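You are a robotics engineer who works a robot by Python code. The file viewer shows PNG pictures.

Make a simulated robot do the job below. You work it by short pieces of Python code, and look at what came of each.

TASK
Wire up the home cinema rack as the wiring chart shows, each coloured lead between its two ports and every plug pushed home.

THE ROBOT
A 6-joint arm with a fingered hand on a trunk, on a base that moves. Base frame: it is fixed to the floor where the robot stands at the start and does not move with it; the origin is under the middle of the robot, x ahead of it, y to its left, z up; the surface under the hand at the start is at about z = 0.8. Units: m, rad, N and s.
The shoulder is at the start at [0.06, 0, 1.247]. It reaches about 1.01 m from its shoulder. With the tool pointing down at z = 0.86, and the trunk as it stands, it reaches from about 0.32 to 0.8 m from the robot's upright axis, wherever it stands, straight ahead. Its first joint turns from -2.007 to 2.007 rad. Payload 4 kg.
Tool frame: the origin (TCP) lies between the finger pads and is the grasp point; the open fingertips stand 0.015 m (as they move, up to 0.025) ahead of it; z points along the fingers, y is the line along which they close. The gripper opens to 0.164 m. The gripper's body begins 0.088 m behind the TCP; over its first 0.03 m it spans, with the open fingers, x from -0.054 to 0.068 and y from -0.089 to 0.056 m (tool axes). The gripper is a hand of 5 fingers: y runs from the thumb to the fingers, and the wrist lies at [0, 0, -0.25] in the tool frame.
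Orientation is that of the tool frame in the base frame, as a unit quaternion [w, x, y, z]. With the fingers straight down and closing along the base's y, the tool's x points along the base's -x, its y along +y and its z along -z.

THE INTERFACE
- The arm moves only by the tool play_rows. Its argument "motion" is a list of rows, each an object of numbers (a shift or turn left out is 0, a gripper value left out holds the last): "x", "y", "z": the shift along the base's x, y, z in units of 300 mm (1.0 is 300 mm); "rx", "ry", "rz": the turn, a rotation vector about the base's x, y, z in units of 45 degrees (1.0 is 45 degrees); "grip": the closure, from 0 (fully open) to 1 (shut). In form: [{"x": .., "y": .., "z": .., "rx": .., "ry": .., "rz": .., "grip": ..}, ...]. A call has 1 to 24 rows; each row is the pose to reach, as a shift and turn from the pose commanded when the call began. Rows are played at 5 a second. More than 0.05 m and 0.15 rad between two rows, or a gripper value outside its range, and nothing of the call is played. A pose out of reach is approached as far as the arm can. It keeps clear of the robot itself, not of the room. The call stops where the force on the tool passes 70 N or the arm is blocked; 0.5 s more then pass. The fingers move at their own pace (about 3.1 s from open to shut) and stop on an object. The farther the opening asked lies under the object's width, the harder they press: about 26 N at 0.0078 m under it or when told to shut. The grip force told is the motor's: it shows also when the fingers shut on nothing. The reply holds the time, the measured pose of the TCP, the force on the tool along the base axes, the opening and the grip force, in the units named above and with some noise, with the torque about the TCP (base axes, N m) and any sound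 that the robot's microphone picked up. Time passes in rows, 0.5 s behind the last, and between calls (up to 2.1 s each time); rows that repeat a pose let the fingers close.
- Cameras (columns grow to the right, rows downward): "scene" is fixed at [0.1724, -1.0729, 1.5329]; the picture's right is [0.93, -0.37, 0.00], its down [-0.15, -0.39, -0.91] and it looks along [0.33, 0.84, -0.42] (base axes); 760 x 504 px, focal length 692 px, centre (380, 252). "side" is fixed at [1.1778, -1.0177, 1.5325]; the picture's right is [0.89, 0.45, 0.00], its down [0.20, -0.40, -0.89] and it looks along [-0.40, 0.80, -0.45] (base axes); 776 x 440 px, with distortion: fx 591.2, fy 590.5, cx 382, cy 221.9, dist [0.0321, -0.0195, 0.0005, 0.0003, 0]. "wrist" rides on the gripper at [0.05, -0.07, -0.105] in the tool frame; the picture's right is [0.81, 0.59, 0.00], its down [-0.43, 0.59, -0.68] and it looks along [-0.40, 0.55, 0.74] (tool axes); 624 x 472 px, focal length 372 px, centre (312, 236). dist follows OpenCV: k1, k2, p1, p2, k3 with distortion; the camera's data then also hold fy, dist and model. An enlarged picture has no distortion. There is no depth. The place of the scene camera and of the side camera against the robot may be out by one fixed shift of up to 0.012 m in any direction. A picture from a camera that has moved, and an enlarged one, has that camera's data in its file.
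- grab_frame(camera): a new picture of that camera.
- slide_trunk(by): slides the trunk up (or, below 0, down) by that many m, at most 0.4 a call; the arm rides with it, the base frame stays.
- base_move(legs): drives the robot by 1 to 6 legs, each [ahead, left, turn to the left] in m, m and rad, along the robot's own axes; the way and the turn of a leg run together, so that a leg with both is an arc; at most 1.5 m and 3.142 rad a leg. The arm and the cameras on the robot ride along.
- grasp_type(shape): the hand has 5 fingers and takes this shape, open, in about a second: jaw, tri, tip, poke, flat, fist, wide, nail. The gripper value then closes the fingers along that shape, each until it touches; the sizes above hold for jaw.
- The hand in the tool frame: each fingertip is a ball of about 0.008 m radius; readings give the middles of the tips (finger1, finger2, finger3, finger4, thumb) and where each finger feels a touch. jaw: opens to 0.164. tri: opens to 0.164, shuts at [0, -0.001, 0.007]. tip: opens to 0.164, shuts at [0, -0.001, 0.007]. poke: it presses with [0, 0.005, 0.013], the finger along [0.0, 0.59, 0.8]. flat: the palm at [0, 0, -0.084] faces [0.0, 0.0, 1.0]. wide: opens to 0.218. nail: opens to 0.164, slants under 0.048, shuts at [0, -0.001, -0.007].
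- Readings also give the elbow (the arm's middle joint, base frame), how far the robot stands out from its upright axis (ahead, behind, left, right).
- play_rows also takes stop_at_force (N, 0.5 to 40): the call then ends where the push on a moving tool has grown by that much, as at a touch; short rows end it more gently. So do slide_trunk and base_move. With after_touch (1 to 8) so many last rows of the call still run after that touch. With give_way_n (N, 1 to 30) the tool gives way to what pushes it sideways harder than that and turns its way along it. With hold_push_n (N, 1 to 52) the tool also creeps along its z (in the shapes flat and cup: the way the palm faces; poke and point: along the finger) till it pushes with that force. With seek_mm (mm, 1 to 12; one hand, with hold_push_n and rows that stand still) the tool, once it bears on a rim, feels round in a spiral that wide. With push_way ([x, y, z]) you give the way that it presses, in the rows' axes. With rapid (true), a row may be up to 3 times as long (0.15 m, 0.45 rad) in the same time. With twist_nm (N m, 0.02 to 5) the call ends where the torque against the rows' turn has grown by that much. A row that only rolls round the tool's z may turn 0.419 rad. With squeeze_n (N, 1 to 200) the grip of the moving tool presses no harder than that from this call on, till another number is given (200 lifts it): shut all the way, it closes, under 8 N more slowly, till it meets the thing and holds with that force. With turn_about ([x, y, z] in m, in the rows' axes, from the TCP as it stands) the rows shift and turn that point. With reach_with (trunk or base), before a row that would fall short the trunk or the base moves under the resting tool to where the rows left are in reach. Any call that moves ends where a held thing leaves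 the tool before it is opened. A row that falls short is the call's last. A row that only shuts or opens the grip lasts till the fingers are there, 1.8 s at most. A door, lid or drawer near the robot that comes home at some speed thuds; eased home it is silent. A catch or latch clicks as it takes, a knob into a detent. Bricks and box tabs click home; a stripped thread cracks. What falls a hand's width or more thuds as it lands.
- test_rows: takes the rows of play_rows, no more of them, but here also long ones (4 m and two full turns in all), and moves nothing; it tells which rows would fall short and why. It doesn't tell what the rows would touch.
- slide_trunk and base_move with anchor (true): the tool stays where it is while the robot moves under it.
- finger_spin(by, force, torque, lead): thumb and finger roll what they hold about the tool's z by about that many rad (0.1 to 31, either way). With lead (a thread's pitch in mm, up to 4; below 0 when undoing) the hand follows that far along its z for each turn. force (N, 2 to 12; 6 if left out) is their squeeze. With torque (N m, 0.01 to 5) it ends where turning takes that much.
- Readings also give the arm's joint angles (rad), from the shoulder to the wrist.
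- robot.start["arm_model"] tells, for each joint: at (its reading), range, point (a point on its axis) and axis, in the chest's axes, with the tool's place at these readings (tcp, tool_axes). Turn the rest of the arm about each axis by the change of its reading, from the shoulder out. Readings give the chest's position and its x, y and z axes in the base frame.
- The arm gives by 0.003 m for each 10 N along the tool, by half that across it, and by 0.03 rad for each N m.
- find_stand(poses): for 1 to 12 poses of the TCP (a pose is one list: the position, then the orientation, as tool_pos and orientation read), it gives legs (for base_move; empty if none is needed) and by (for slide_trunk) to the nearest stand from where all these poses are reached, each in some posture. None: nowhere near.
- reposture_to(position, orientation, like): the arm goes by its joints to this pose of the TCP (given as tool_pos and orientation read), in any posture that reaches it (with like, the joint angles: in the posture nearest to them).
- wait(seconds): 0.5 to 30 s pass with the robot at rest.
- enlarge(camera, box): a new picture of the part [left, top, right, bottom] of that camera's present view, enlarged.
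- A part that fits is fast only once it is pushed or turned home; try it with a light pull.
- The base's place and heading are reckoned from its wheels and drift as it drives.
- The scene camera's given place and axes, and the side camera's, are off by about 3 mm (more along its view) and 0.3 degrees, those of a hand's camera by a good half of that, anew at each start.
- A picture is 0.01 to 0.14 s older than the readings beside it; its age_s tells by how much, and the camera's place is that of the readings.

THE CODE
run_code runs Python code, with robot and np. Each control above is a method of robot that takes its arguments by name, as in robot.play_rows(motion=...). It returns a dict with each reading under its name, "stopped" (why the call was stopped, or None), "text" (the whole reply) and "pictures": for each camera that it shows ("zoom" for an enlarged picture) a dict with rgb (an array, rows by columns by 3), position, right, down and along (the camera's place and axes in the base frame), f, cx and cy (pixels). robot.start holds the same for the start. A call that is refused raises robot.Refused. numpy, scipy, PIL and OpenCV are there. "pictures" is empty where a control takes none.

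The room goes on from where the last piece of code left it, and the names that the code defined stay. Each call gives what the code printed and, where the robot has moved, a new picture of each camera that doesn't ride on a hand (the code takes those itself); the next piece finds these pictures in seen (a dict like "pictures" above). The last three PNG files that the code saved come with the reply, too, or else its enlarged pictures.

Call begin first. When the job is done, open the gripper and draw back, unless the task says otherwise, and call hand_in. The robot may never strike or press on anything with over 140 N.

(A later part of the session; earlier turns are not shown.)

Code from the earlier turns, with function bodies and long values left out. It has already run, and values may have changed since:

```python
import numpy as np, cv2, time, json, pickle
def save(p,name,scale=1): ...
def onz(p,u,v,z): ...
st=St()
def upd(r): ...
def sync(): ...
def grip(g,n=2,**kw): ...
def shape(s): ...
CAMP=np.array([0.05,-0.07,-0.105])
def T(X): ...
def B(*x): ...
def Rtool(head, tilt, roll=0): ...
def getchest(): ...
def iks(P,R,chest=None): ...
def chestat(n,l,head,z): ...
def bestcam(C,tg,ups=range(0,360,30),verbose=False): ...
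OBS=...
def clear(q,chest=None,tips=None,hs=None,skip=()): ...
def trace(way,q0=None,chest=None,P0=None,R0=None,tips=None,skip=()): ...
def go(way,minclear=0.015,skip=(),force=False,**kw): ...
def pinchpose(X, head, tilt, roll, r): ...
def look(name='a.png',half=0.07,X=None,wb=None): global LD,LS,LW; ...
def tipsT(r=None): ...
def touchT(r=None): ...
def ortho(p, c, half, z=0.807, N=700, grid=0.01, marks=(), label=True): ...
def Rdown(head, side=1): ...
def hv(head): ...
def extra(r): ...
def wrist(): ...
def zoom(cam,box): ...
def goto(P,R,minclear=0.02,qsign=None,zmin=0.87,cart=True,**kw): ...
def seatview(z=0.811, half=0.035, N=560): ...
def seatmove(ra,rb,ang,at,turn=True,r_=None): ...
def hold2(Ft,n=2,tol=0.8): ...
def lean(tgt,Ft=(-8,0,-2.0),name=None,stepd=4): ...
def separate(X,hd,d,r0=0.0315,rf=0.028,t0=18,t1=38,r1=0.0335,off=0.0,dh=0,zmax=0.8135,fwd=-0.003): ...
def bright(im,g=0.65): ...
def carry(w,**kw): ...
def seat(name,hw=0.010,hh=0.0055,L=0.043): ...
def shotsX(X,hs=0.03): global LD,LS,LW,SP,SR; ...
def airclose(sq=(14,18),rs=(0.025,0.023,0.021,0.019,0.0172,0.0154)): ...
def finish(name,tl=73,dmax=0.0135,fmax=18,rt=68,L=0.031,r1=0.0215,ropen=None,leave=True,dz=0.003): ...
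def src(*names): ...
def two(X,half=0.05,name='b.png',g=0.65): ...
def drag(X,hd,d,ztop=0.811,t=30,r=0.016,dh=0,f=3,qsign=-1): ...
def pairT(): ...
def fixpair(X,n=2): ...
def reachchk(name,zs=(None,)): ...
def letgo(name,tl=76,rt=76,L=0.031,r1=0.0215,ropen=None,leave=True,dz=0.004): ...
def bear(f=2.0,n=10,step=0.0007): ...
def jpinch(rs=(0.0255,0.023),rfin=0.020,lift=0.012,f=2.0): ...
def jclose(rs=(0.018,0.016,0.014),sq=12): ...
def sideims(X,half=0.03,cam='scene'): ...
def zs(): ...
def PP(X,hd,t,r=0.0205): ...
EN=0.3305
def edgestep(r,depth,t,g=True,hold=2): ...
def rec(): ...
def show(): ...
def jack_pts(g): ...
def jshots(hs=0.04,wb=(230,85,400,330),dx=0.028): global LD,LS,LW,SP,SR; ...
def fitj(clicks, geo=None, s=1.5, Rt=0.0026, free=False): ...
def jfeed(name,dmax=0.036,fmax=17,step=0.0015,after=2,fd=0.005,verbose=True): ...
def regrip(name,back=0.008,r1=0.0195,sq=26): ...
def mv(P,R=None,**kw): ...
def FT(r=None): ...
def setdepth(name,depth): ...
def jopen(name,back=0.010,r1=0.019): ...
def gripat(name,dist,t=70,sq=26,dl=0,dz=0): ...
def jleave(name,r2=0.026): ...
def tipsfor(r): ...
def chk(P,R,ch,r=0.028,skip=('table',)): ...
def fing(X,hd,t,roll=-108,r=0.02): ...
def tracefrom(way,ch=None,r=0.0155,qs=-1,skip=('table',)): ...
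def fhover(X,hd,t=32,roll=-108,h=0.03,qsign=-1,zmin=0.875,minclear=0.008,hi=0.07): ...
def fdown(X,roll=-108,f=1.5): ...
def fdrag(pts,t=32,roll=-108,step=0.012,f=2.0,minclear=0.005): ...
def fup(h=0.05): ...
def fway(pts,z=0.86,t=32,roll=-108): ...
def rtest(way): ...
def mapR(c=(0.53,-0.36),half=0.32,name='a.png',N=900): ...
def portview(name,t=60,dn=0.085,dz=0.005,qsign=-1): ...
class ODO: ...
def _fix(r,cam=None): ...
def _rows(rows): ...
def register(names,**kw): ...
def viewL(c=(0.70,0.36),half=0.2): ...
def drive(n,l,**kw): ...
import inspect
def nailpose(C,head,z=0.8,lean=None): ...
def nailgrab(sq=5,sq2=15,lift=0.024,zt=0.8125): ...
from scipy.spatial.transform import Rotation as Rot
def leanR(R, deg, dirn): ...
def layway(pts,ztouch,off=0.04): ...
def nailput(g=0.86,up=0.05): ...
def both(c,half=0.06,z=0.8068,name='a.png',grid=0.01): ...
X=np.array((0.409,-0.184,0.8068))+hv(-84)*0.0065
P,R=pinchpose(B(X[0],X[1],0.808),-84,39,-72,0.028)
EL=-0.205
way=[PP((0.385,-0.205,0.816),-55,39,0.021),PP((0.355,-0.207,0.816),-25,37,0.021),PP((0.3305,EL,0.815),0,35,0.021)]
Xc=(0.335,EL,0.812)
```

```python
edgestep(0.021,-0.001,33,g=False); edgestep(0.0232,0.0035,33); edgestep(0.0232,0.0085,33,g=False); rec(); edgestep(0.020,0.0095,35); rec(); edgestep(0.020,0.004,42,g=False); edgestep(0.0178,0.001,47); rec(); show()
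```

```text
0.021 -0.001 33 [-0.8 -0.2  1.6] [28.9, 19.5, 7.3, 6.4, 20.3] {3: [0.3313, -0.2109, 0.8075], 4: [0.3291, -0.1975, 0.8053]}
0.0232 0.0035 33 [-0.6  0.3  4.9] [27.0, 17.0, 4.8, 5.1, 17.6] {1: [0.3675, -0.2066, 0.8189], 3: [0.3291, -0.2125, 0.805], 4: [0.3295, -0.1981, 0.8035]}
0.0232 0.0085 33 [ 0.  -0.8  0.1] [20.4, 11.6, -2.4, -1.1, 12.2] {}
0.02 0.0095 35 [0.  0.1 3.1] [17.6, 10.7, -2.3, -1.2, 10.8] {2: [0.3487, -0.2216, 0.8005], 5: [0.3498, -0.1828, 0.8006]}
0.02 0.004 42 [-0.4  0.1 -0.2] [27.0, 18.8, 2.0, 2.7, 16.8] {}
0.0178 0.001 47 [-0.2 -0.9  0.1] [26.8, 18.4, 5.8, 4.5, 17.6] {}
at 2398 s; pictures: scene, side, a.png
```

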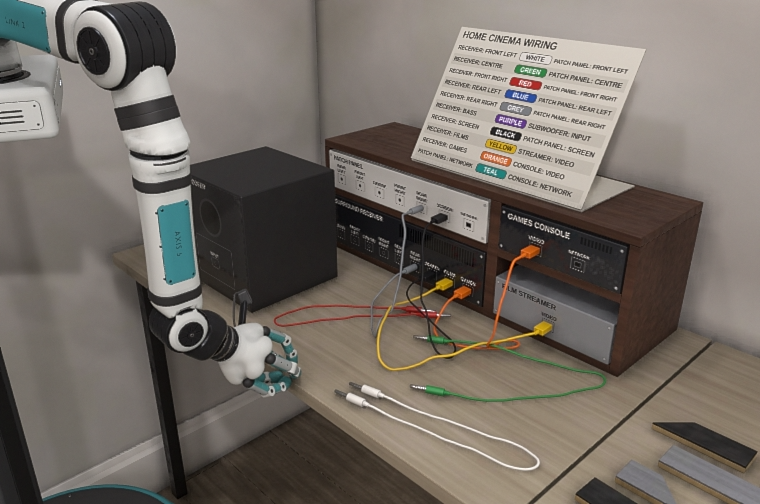

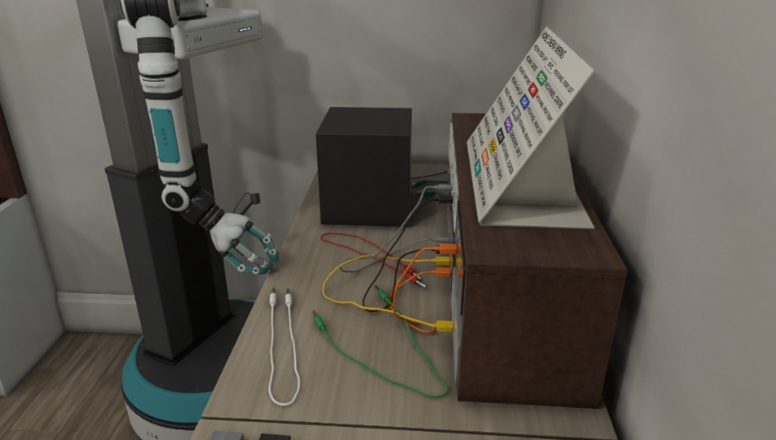

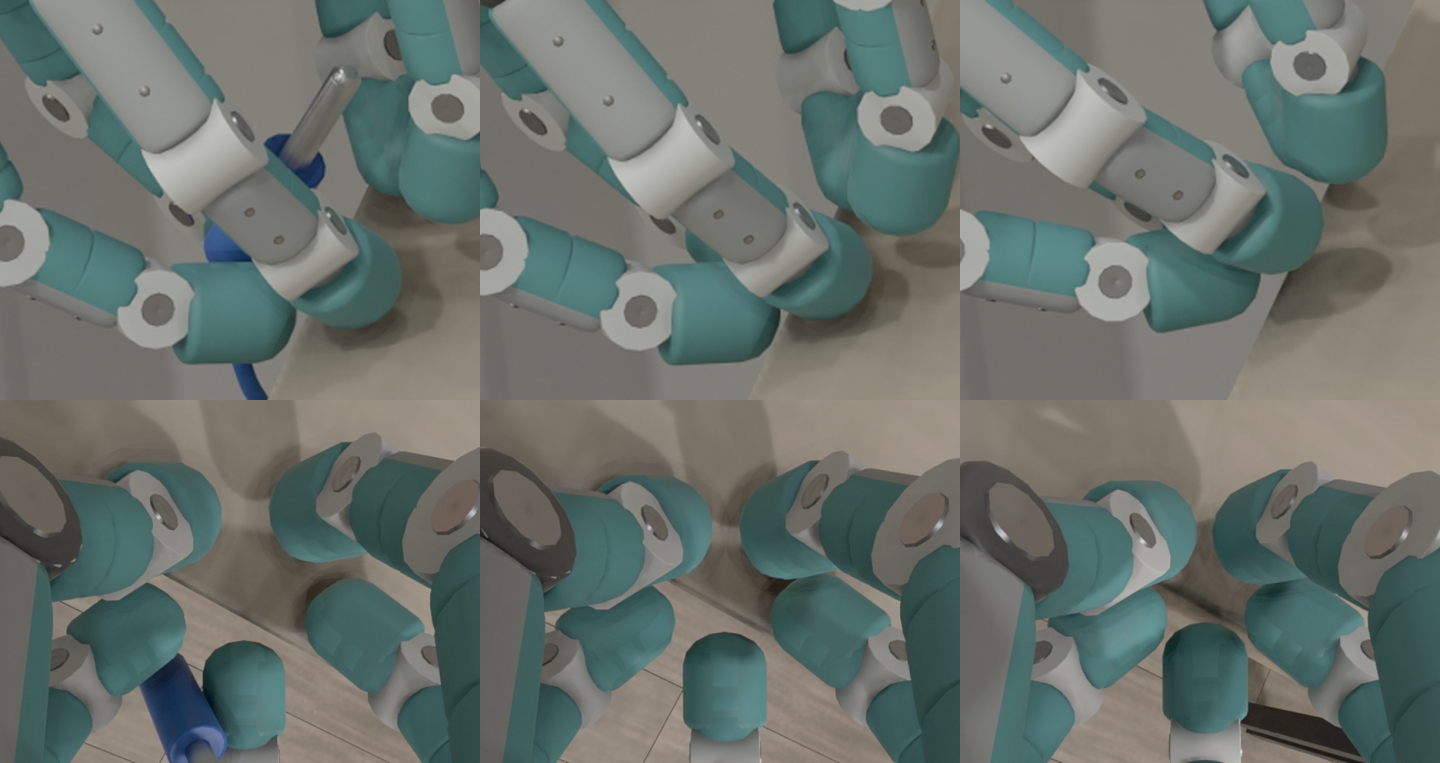

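```python
sync()
a=zoom('scene',[0,300,400,504]); b=zoom('side',[60,230,340,440]); w=wrist()
save(bright(a['rgb'],0.6),'a.png'); save(bright(b['rgb'],0.6),'b.png'); save(cv2.resize(bright(w['rgb'],0.6),(925,700)),'c.png')
print(st.r['text'][:2500])
```

```text
time: 2398.3
tool_pos: [0.3866, -0.0636, 0.819]
orientation: [-0.135, 0.917, 0.033, 0.373]
force: [-0.2, 0.2, -0.3]
mean force: [-0.34, -0.02, -0.22]
moment: [-0.03, 0.0, -0.04]
opening: 0.019
grip_force: 0.0
shape: jaw
fingertips: [[0.0168, -0.0048, 0.007], [0.0097, 0.0138, 0.0061], [-0.0092, 0.0137, 0.0054], [-0.0171, -0.0056, 0.0066], [-0.0001, -0.018, 0.0077]]
joint angles: [0.922, 1.541, 0.0, 1.635, -1.278, -0.826, 1.838]
elbow: [0.2003, -0.1091, 1.3954]
trunk travel left (down, up): [-0.954, 0.036]
robot x, y, heading: [-0.0627, 0.1693, -0.007]
stands out: [0.489, 0.342, 0.312, 0.379]
chest position: [-0.0695, 0.1699, 1.4259]
chest axes: [[1.0, -0.0041, -0.001], [0.0041, 1.0, 0.0008], [0.001, -0.0008, 1.0]]
at 2398 s; pictures: scene, side, a.png, b.png, c.png
```

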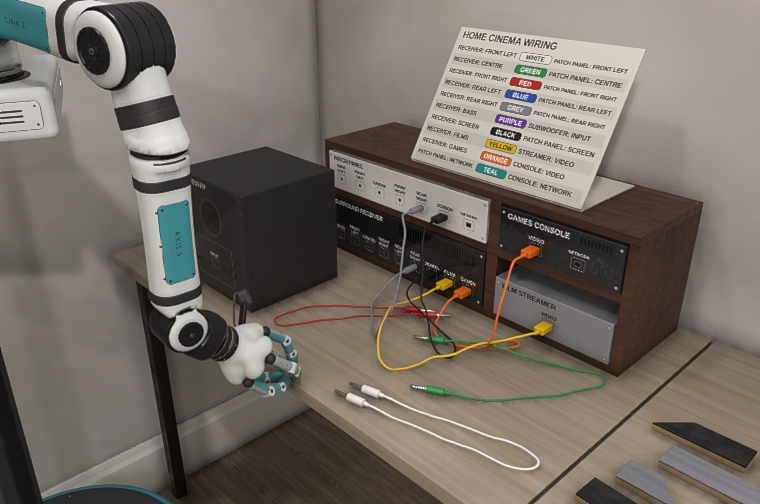

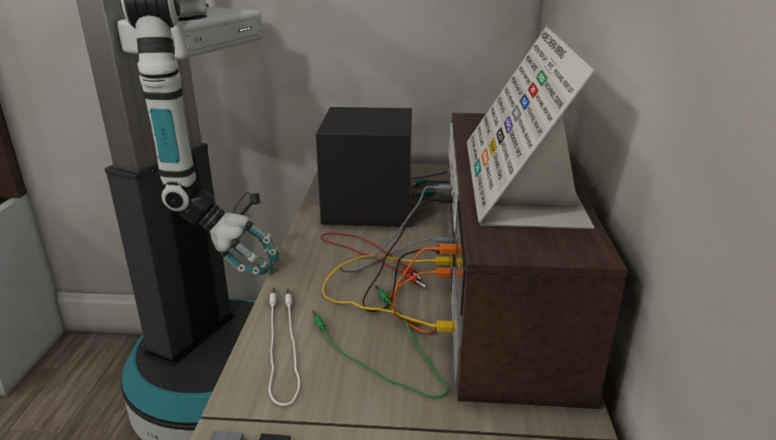

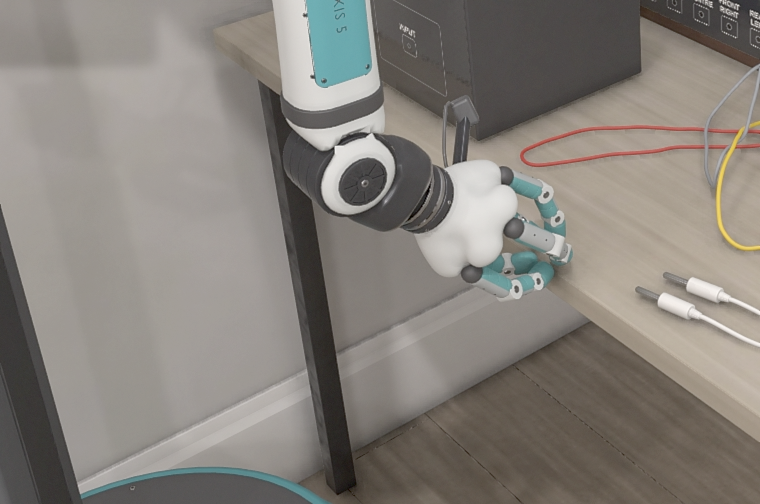

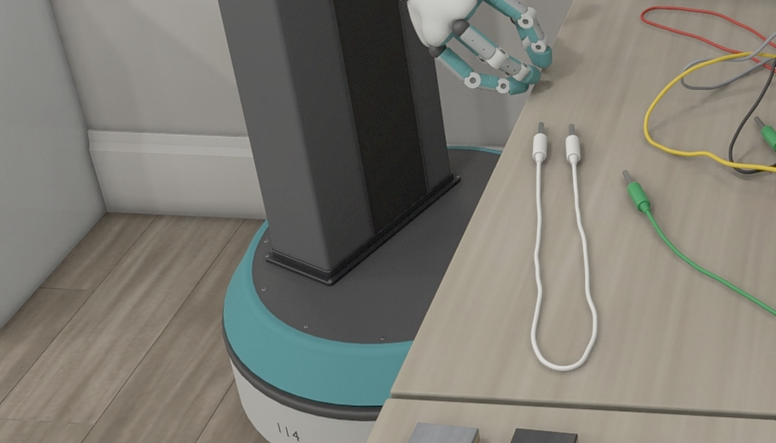

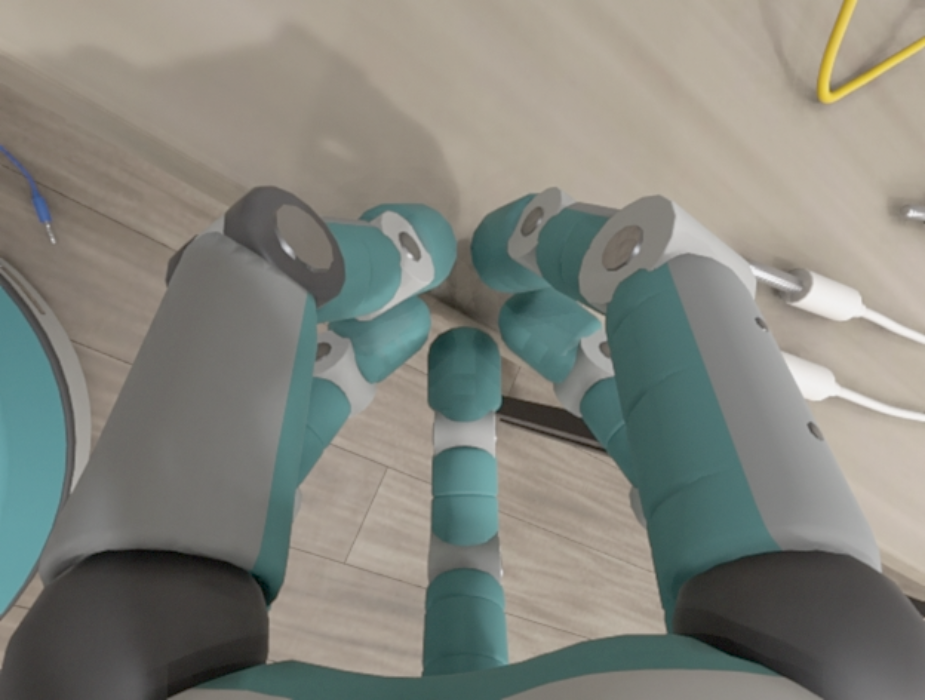

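```python
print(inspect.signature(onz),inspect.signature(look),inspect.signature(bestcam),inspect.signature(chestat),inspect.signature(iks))
for uv in [(42/1.482,210/1.482),(53/1.482,242/1.482),(1,148/1.482),(500/1.482,410/1.482),(90/1.482,420/1.482)]:
    d=w['along']+w['right']*(uv[0]-w['cx'])/w['f']+w['down']*(uv[1]-w['cy'])/w['f']; X=w['position']+d*(0.007-w['position'][2])/d[2]; print(uv,T(X))
am=robot.start['arm_model']; print(am)
sc=robot.grab_frame(camera='scene')['pictures']['scene']
for uv in [(180,496),(148,285)]:
    d=sc['along']+sc['right']*(uv[0]-sc['cx'])/sc['f']+sc['down']*(uv[1]-sc['cy'])/sc['f']
    for z in (0,0.77): print(uv,z,T(sc['position']+d*(z-sc['position'][2])/d[2]))
```

```text
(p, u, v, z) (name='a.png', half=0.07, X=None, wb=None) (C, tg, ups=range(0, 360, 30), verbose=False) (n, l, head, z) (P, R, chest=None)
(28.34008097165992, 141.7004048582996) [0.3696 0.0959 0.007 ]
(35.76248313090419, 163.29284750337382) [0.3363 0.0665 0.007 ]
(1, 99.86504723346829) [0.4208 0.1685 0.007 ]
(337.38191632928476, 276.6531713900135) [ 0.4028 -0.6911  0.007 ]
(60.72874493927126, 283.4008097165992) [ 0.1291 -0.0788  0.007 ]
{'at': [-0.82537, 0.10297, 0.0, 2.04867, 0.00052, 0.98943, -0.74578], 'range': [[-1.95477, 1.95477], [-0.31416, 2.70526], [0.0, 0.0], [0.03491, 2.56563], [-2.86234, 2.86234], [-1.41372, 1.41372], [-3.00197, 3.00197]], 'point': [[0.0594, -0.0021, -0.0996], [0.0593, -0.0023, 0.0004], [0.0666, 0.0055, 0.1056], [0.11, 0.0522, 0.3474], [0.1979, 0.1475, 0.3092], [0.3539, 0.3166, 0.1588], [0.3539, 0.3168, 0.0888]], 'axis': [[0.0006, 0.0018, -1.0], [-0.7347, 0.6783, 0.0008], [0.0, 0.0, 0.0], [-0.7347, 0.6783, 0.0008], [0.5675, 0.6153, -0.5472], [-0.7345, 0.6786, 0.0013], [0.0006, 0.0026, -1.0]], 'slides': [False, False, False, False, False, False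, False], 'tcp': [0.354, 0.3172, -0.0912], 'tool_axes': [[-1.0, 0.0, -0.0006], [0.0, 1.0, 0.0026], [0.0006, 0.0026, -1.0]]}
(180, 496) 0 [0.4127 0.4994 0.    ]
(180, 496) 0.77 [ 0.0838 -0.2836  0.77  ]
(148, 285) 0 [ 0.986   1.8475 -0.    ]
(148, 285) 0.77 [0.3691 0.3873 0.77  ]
at 2398 s; pictures: none, as the robot has not moved
```

```python
sync(); mv(st.P+B(-0.04,0,0.03),step=0.015); grip(0.0,2,squeeze_n=200)
for hd in (25,40):
    R=Rtool(hd,45,-72); P=B(0.27,-0.12,0.87); print(hd,trace([(P,R)]))
go([(B(0.27,-0.12,0.87),Rtool(35,45,-72))],step=0.02,hold=2)
w=wrist(); save(cv2.resize(bright(w['rgb'],0.6),(925,700)),'a.png'); save(bright(ortho(w,(0.35,0.15),0.35,z=0.005,N=700,grid=0.05),0.6),'b.png')
```

```text
25 {'q': array([ 1.03,  1.38,  0.  ,  1.84, -1.78, -0.76,  1.77]), 'margin': 0.59, 'maxstep': 0.06, 'err': 0.0, 'clear': {}}
40 {'q': array([ 0.99,  1.39,  0.  ,  1.72, -2.09, -0.8 ,  1.91]), 'margin': 0.59, 'maxstep': 0.07, 'err': 0.0, 'clear': {}}
at 2405 s; pictures: scene, side, a.png, b.png
```

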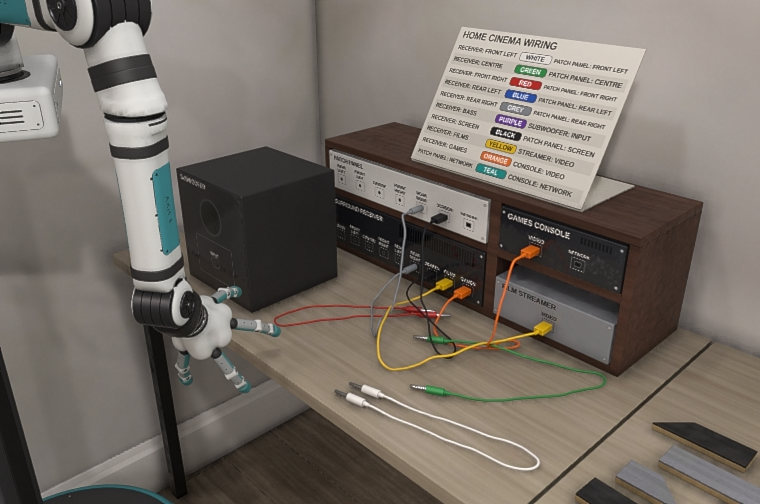

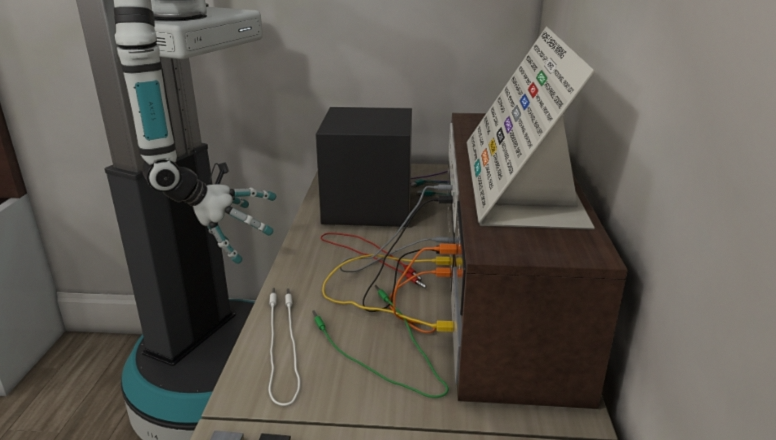

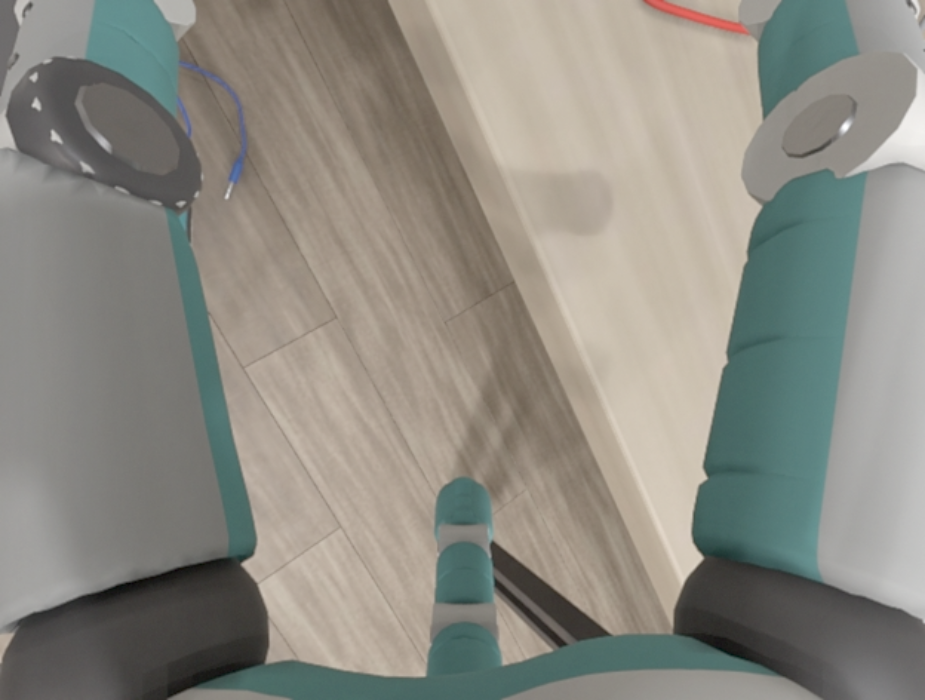

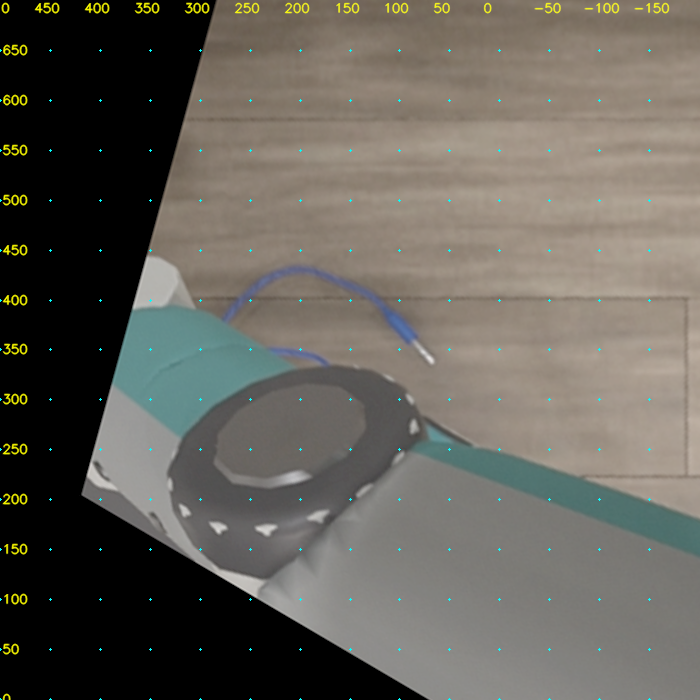

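```python
CR=np.array([[0.81,0.59,0.0],[-0.43,0.59,-0.68],[-0.40,0.55,0.74]]).T
u_,_,v_=np.linalg.svd(CR); CR=u_@v_
def aimcam(C,X,px=(312,110),n=24,minclear=0.02,qsign=None):
    dcam=np.array([(px[0]-312)/372,(px[1]-236)/372,1]); dt=CR@dcam/np.linalg.norm(dcam); dw=B(X)-B(C); dw/=np.linalg.norm(dw)
    R0_=Rot.align_vectors([dw],[dt])[0].as_matrix(); o=[]
    for a in np.linspace(0,2*np.pi,n,endpoint=False):
        R=Rot.from_rotvec(dw*a).as_matrix()@R0_; P=B(C)-R@CAMP; tr=trace([(P,R)])
        cl=min([v[0] for v in tr['clear'].values()]+[0.1])
        if tr['margin']>0.05 and tr['maxstep']<0.3 and tr['err']<0.002 and cl>minclear: o.append((np.linalg.norm(Rot.from_matrix(R@st.R.T).as_rotvec()),P,R,tr))
    o.sort(key=lambda t:t[0]); return o
o=aimcam((0.27,-0.06,0.98),(0.33,0.2,0))
for k in o[:3]: print(round(k[0],2),T(k[1]).round(3),T(k[2][:,2]).round(2),k[3])
```

```text
0.55 [ 0.257 -0.054  0.845] [ 0.29  0.55 -0.78] {'q': array([ 0.84,  1.4 ,  0.  ,  1.78, -2.26, -0.64,  2.63]), 'margin': 0.37, 'maxstep': 0.09, 'err': 0.0, 'clear': {'table': (0.024, 'tip')}}
0.7 [ 0.284 -0.061  0.845] [-0.01  0.62 -0.78] {'q': array([ 0.64,  1.43,  0.  ,  1.59, -2.68, -0.78,  2.45]), 'margin': 0.19, 'maxstep': 0.06, 'err': 0.0, 'clear': {'table': (0.022, 'tip')}}
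0.72 [ 0.25  -0.048  0.846] [ 0.37  0.48 -0.8 ] {'q': array([ 0.88,  1.39,  0.  ,  1.87, -2.03, -0.58,  2.61]), 'margin': 0.39, 'maxstep': 0.07, 'err': 0.0, 'clear': {'table': (0.04, 'tip')}}
at 2405 s; pictures: none, as the robot has not moved
```

```python
go([(o[2][1],o[2][2])],step=0.02,hold=3)
w=wrist(); wz=zoom('wrist',[170,10,470,237]); save(bright(wz['rgb'],0.6),'a.png'); save(bright(ortho(wz,(0.35,0.18),0.2,z=0.005,N=700,grid=0.04),0.6),'b.png')
```

```text
at 2407 s; pictures: scene, side, a.png, b.png
```

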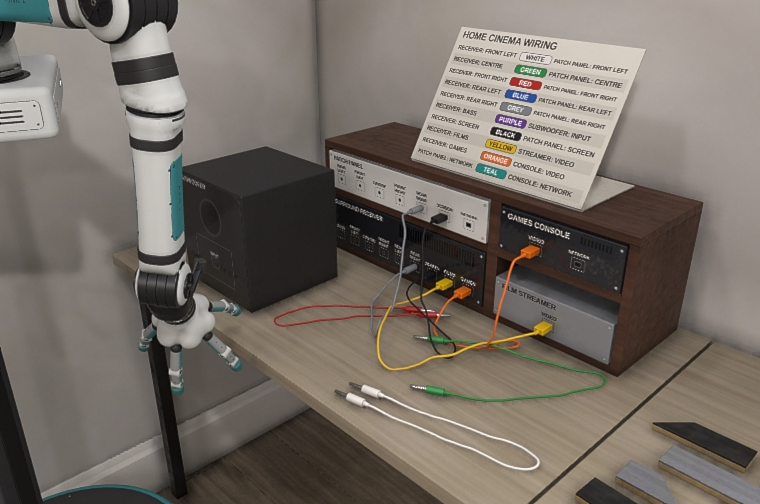

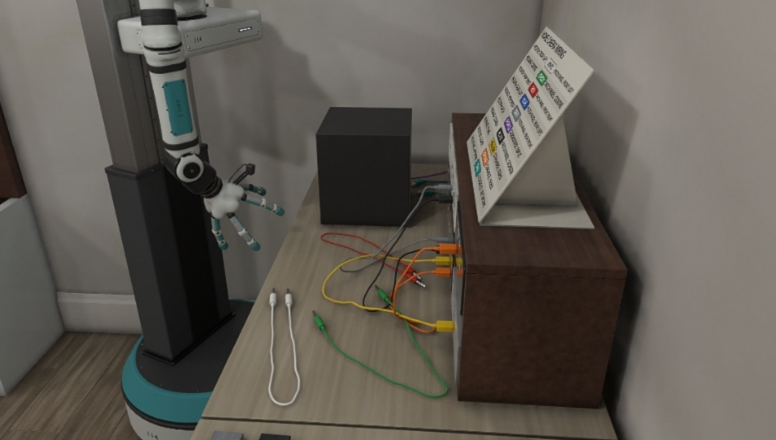

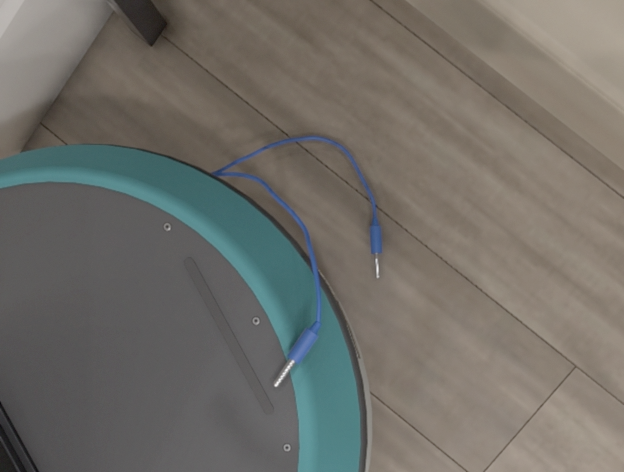

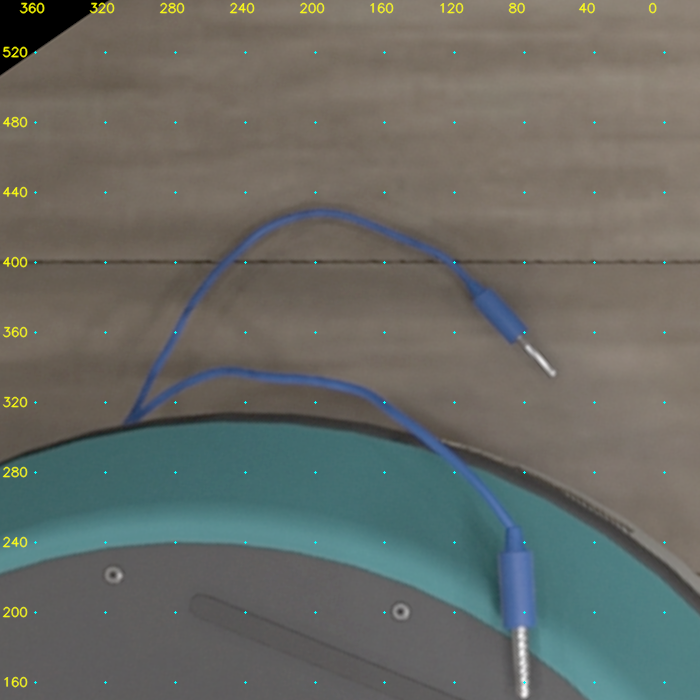

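```python
OBS['leg']=([0.385,0.465,0],[0.43,0.515,0.77]); OBS['floor']=([-3,-3,-1],[3,3,0.0]); OBS['cab']=([-2,-3,0],[-0.78,3,1.2])
drive(-0.10,0.17); 
w=wrist(); save(cv2.resize(bright(w['rgb'],0.6),(925,700)),'a.png')
drive(-0.27,0.12)
sync(); w=wrist(); save(cv2.resize(bright(w['rgb'],0.6),(925,700)),'b.png'); print(T(st.P))
```

```text
None [] [-0.1666, 0.1207, -0.004]
None [] [-0.2947, 0.0109, -0.001]
[-0.0172 -0.1135  0.848 ]
at 2412 s; pictures: scene, side, a.png, b.png
```

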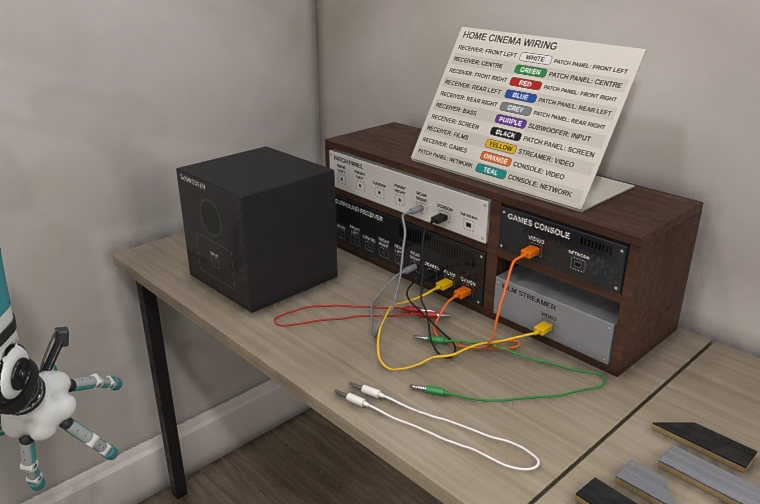

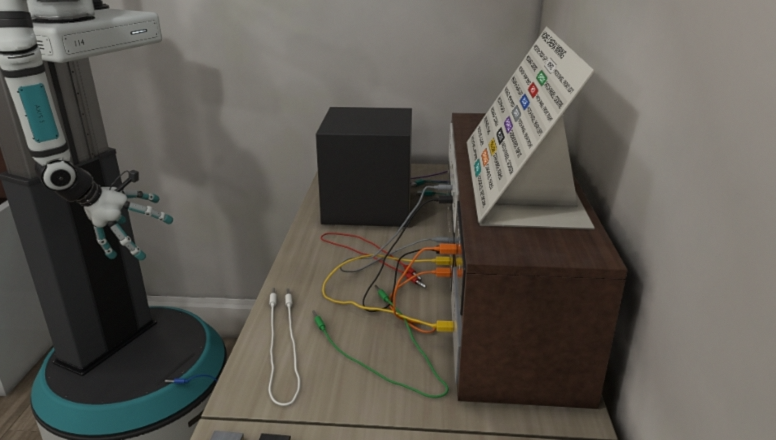

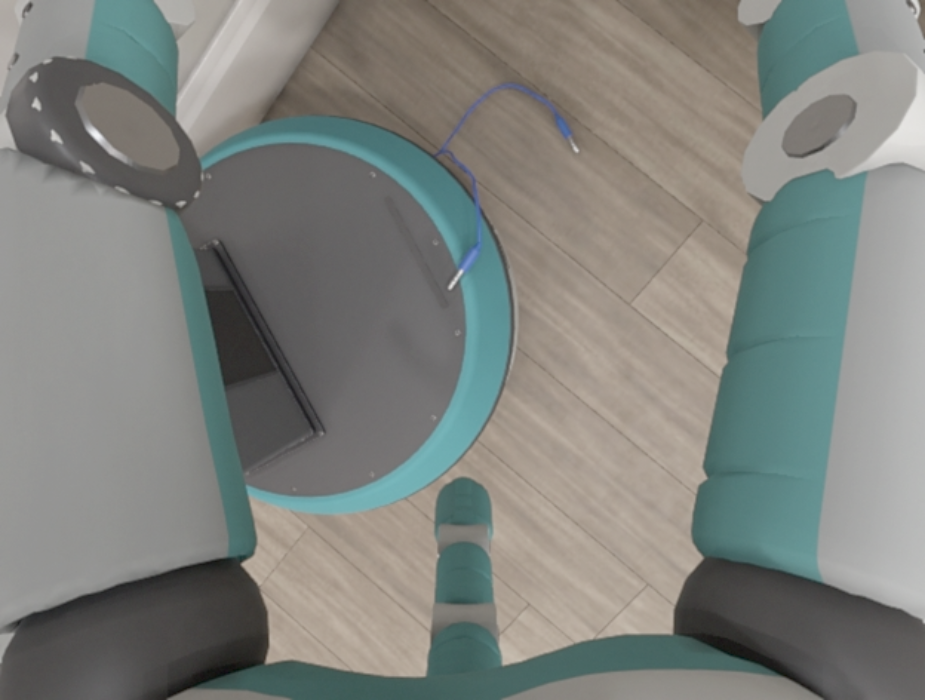

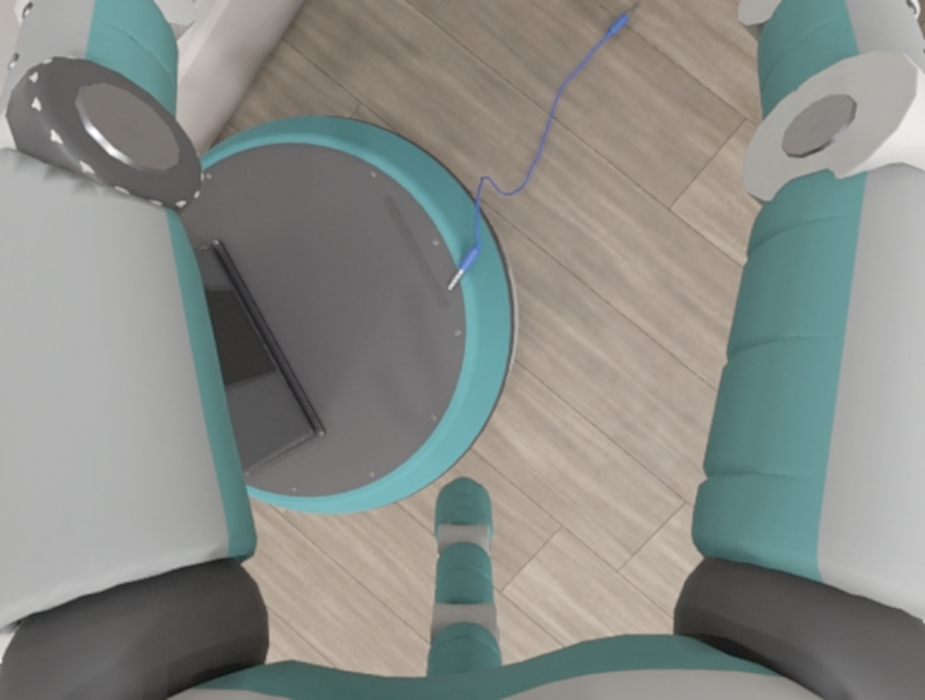

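```python
def hit(p,uv,z):
    d=p['along']+p['right']*(uv[0]-p['cx'])/p['f']+p['down']*(uv[1]-p['cy'])/p['f']; return T(p['position']+d*(z-p['position'][2])/d[2])
for uv in [(611,35),(627,14),(560,90)]: print(hit(w,np.array(uv)/1.482,0.007))
shape('nail'); r=upd(robot.play_rows(motion=[{'grip':0.85}]*3,squeeze_n=200))
ch=getchest(); print(ch)
for cz in (0.5,0.6,0.7,0.8):
  for head in (160,-20):
    P=B(0.37,0.10,0.003); R=Rdown(head); c2=chestat(-0.27,0.12,-22,cz)
    print(cz,head,[(m,q.round(2).tolist(),clear(q,chest=c2,skip=('floor',))) for m,q in iks(P,R,c2) if m>0])
```

```text
[0.3742 0.0627 0.007 ]
[0.4129 0.0629 0.007 ]
[0.2608 0.074  0.007 ]
(array([-0.2935,  0.0105,  1.4256]), array([[ 1.    ,  0.0047,  0.001 ],
       [-0.0047,  1.    , -0.0006],
       [-0.001 ,  0.0006,  1.    ]]))
0.5 160 [(0.88, [-0.39, 1.23, 0.0, 1.37, -0.0, 0.54, -1.21], {'table': (0.169, 'upper'), 'sub': (0.288, 'upper'), 'rack': (0.564, 'fore'), 'chart': (0.763, 'upper'), 'lwall': (0.382, 'upper'), 'bwall': (0.58, 'tip'), 'pl_rFILMS': (0.621, 'fore'), 'pl_rGAMES': (0.645, 'fore'), 'pl_sVID': (0.764, 'fore'), 'pl_cVID': (0.804, 'upper'), 'pl_rRR': (0.582, 'fore'), 'pl_rSCR': (0.6, 'fore'), 'pl_pSCR': (0.696, 'upper'), 'pl_pRR': (0.675, 'upper'), 'leg': (0.299, 'knuckle'), 'cab': (0.489, 'upper')})]
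0.5 -20 [(0.88, [-0.39, 1.23, 0.0, 1.37, -0.0, 0.54, 1.93], {'table': (0.169, 'upper'), 'sub': (0.288, 'upper'), 'rack': (0.564, 'fore'), 'chart': (0.763, 'upper'), 'lwall': (0.375, 'tip'), 'bwall': (0.551, 'tip'), 'pl_rFILMS': (0.621, 'fore'), 'pl_rGAMES': (0.645, 'fore'), 'pl_sVID': (0.764, 'fore'), 'pl_cVID': (0.804, 'upper'), 'pl_rRR': (0.582, 'fore'), 'pl_rSCR': (0.6, 'fore'), 'pl_pSCR': (0.696, 'upper'), 'pl_pRR': (0.675, 'upper'), 'leg': (0.288, 'cam'), 'cab': (0.489, 'upper')})]
0.6 160 [(0.9, [-0.39, 1.5, 0.0, 1.13, -0.0, 0.51, -1.21], {'table': (0.158, 'upper'), 'sub': (0.278, 'upper'), 'rack': (0.557, 'fore'), 'chart': (0.753, 'upper'), 'lwall': (0.382, 'upper'), 'bwall': (0.58, 'tip'), 'pl_rFILMS': (0.615, 'fore'), 'pl_rGAMES': (0.64, 'fore'), 'pl_sVID': (0.759, 'fore'), 'pl_cVID': (0.796, 'upper'), 'pl_rRR': (0.576, 'fore'), 'pl_rSCR': (0.594, 'fore'), 'pl_pSCR': (0.687, 'upper'), 'pl_pRR': (0.665, 'upper'), 'leg': (0.299, 'knuckle'), 'cab': (0.489, 'upper')})]
0.6 -20 [(0.9, [-0.39, 1.5, 0.0, 1.13, -0.0, 0.51, 1.93], {'table': (0.158, 'upper'), 'sub': (0.278, 'upper'), 'rack': (0.557, 'fore'), 'chart': (0.753, 'upper'), 'lwall': (0.375, 'tip'), 'bwall': (0.551, 'tip'), 'pl_rFILMS': (0.615, 'fore'), 'pl_rGAMES': (0.64, 'fore'), 'pl_sVID': (0.759, 'fore'), 'pl_cVID': (0.796, 'upper'), 'pl_rRR': (0.576, 'fore'), 'pl_rSCR': (0.594, 'fore'), 'pl_pSCR': (0.687, 'upper'), 'pl_pRR': (0.665, 'upper'), 'leg': (0.288, 'cam'), 'cab': (0.489, 'upper')})]
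0.7 160 [(0.67, [-0.39, 1.85, 0.0, 0.71, -0.0, 0.59, -1.21], {'table': (0.191, 'upper'), 'sub': (0.311, 'upper'), 'rack': (0.58, 'fore'), 'chart': (0.786, 'upper'), 'lwall': (0.382, 'upper'), 'bwall': (0.586, 'tip'), 'pl_rFILMS': (0.637, 'fore'), 'pl_rGAMES': (0.661, 'fore'), 'pl_sVID': (0.777, 'fore'), 'pl_cVID': (0.823, 'fore'), 'pl_rRR': (0.599, 'fore'), 'pl_rSCR': (0.616, 'fore'), 'pl_pSCR': (0.715, 'fore'), 'pl_pRR': (0.693, 'fore'), 'leg': (0.299, 'knuckle'), 'cab': (0.489, 'upper')})]
0.7 -20 [(0.68, [-0.39, 1.84, 0.0, 0.71, -0.0, 0.59, 1.93], {'table': (0.189, 'upper'), 'sub': (0.308, 'upper'), 'rack': (0.576, 'fore'), 'chart': (0.783, 'upper'), 'lwall': (0.375, 'tip'), 'bwall': (0.55, 'tip'), 'pl_rFILMS': (0.633, 'fore'), 'pl_rGAMES': (0.657, 'fore'), 'pl_sVID': (0.774, 'fore'), 'pl_cVID': (0.819, 'fore'), 'pl_rRR': (0.595, 'fore'), 'pl_rSCR': (0.612, 'fore'), 'pl_pSCR': (0.71, 'fore'), 'pl_pRR': (0.689, 'fore'), 'leg': (0.288, 'cam'), 'cab': (0.489, 'upper')})]
0.8 160 []
0.8 -20 []
at 2418 s; pictures: scene, side
```

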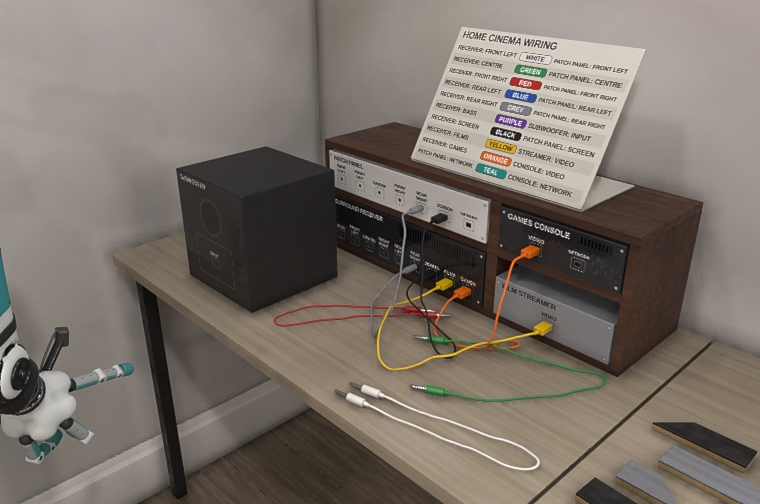

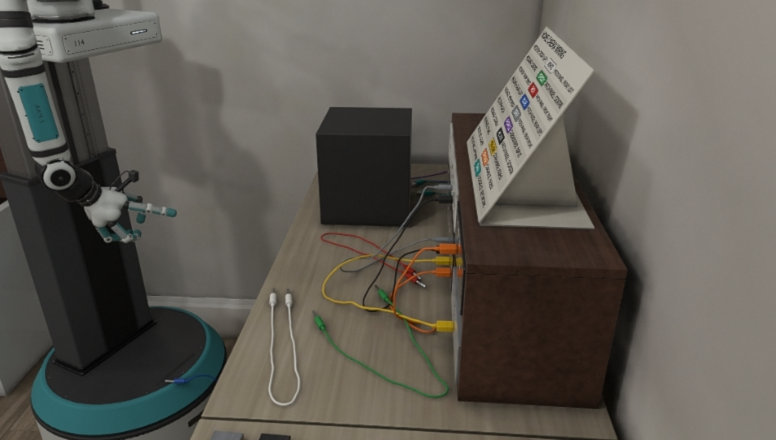

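```python
P=B(0.20,0.08,1.15); R=Rdown(100)
goto(P,R,qsign=1,minclear=0.03,zmin=0.8,cart=False); print(st.r['joint angles'],T(st.P))
for by in (-0.3,-0.3,-0.225):
    r=upd(robot.slide_trunk(by=by)); sync(); print(r['stopped'],extra(r),T(st.P).round(3),st.r['chest position'],FT().round(1))
    if r['stopped']: break
w=wrist(); save(cv2.resize(bright(w['rgb'],0.6),(925,700)),'a.png')
```

```text
[-0.34, 0.419, 0.0, 2.208, 0.002, 0.515, -0.225] [0.2  0.08 1.15]
None [] [0.201 0.079 0.85 ] [-0.2929, 0.0127, 1.128] [-0.  -0.4 -0.2]
None [] [0.2   0.078 0.55 ] [-0.2928, 0.0129, 0.8264] [ 0.  -0.1  0.1]
None [] [0.2   0.08  0.323] [-0.294, 0.0112, 0.6024] [ 0.2 -0.  -0.1]
at 2439 s; pictures: scene, side, a.png
```

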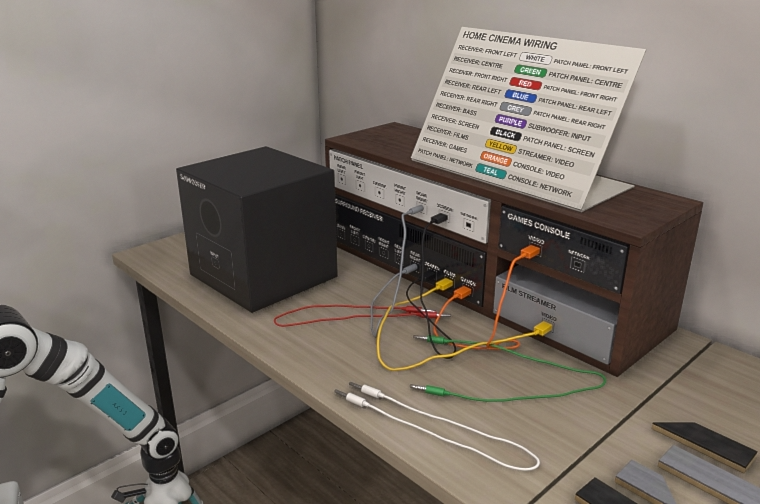

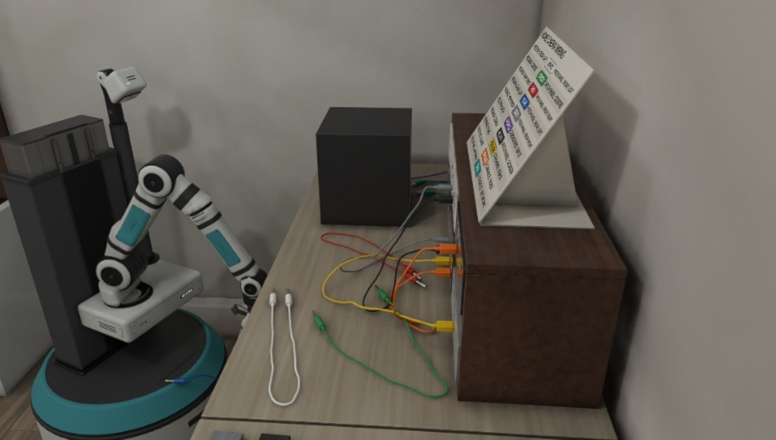

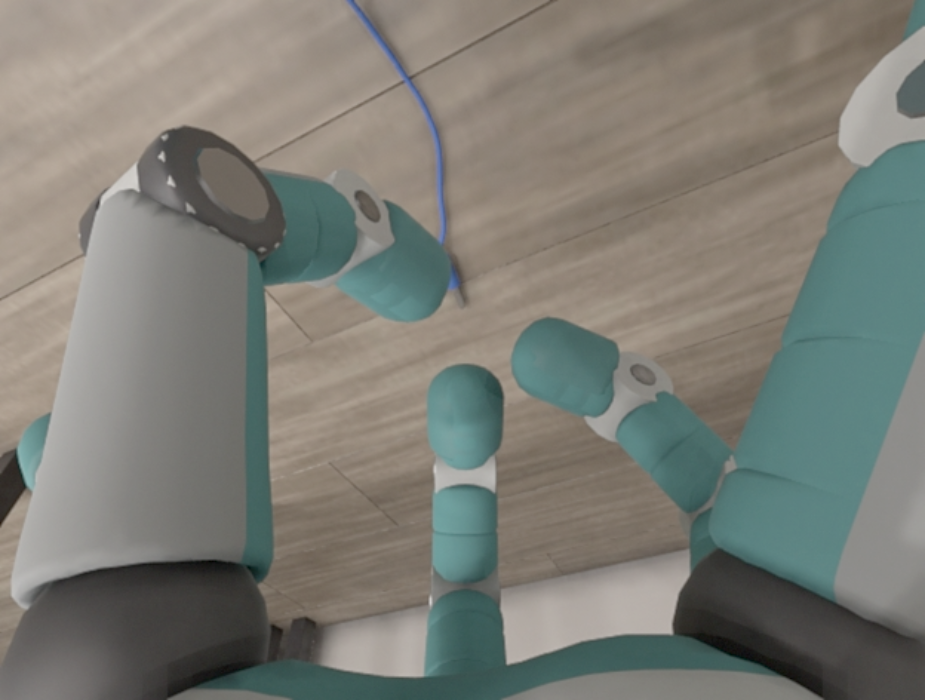

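```python
way=[(B(0.27,0.07,0.18),Rdown(140)),(B(0.385,0.063,0.06),Rdown(180))]
tr=trace(way); print(tr['margin'],tr['maxstep'],{k:v for k,v in tr['clear'].items() if v[0]<0.2})
go(way,step=0.025,hold=3)
w=wrist(); save(np.hstack([bright(ortho(w,(0.39,0.063),0.05,z=0.0068,N=700,grid=0.01),0.6),cv2.resize(bright(w['rgb'],0.6),(925,700))]),'a.png'); print(tipsT())
```

```text
0.39 0.07 {'floor': (0.059, 'tip')}
[[0.273  0.0269 0.0721]
 [0.3744 0.0801 0.0684]
 [0.3979 0.0807 0.0701]
 [0.4951 0.0291 0.0685]
 [0.3859 0.0444 0.0684]]
at 2443 s; pictures: scene, side, a.png
```

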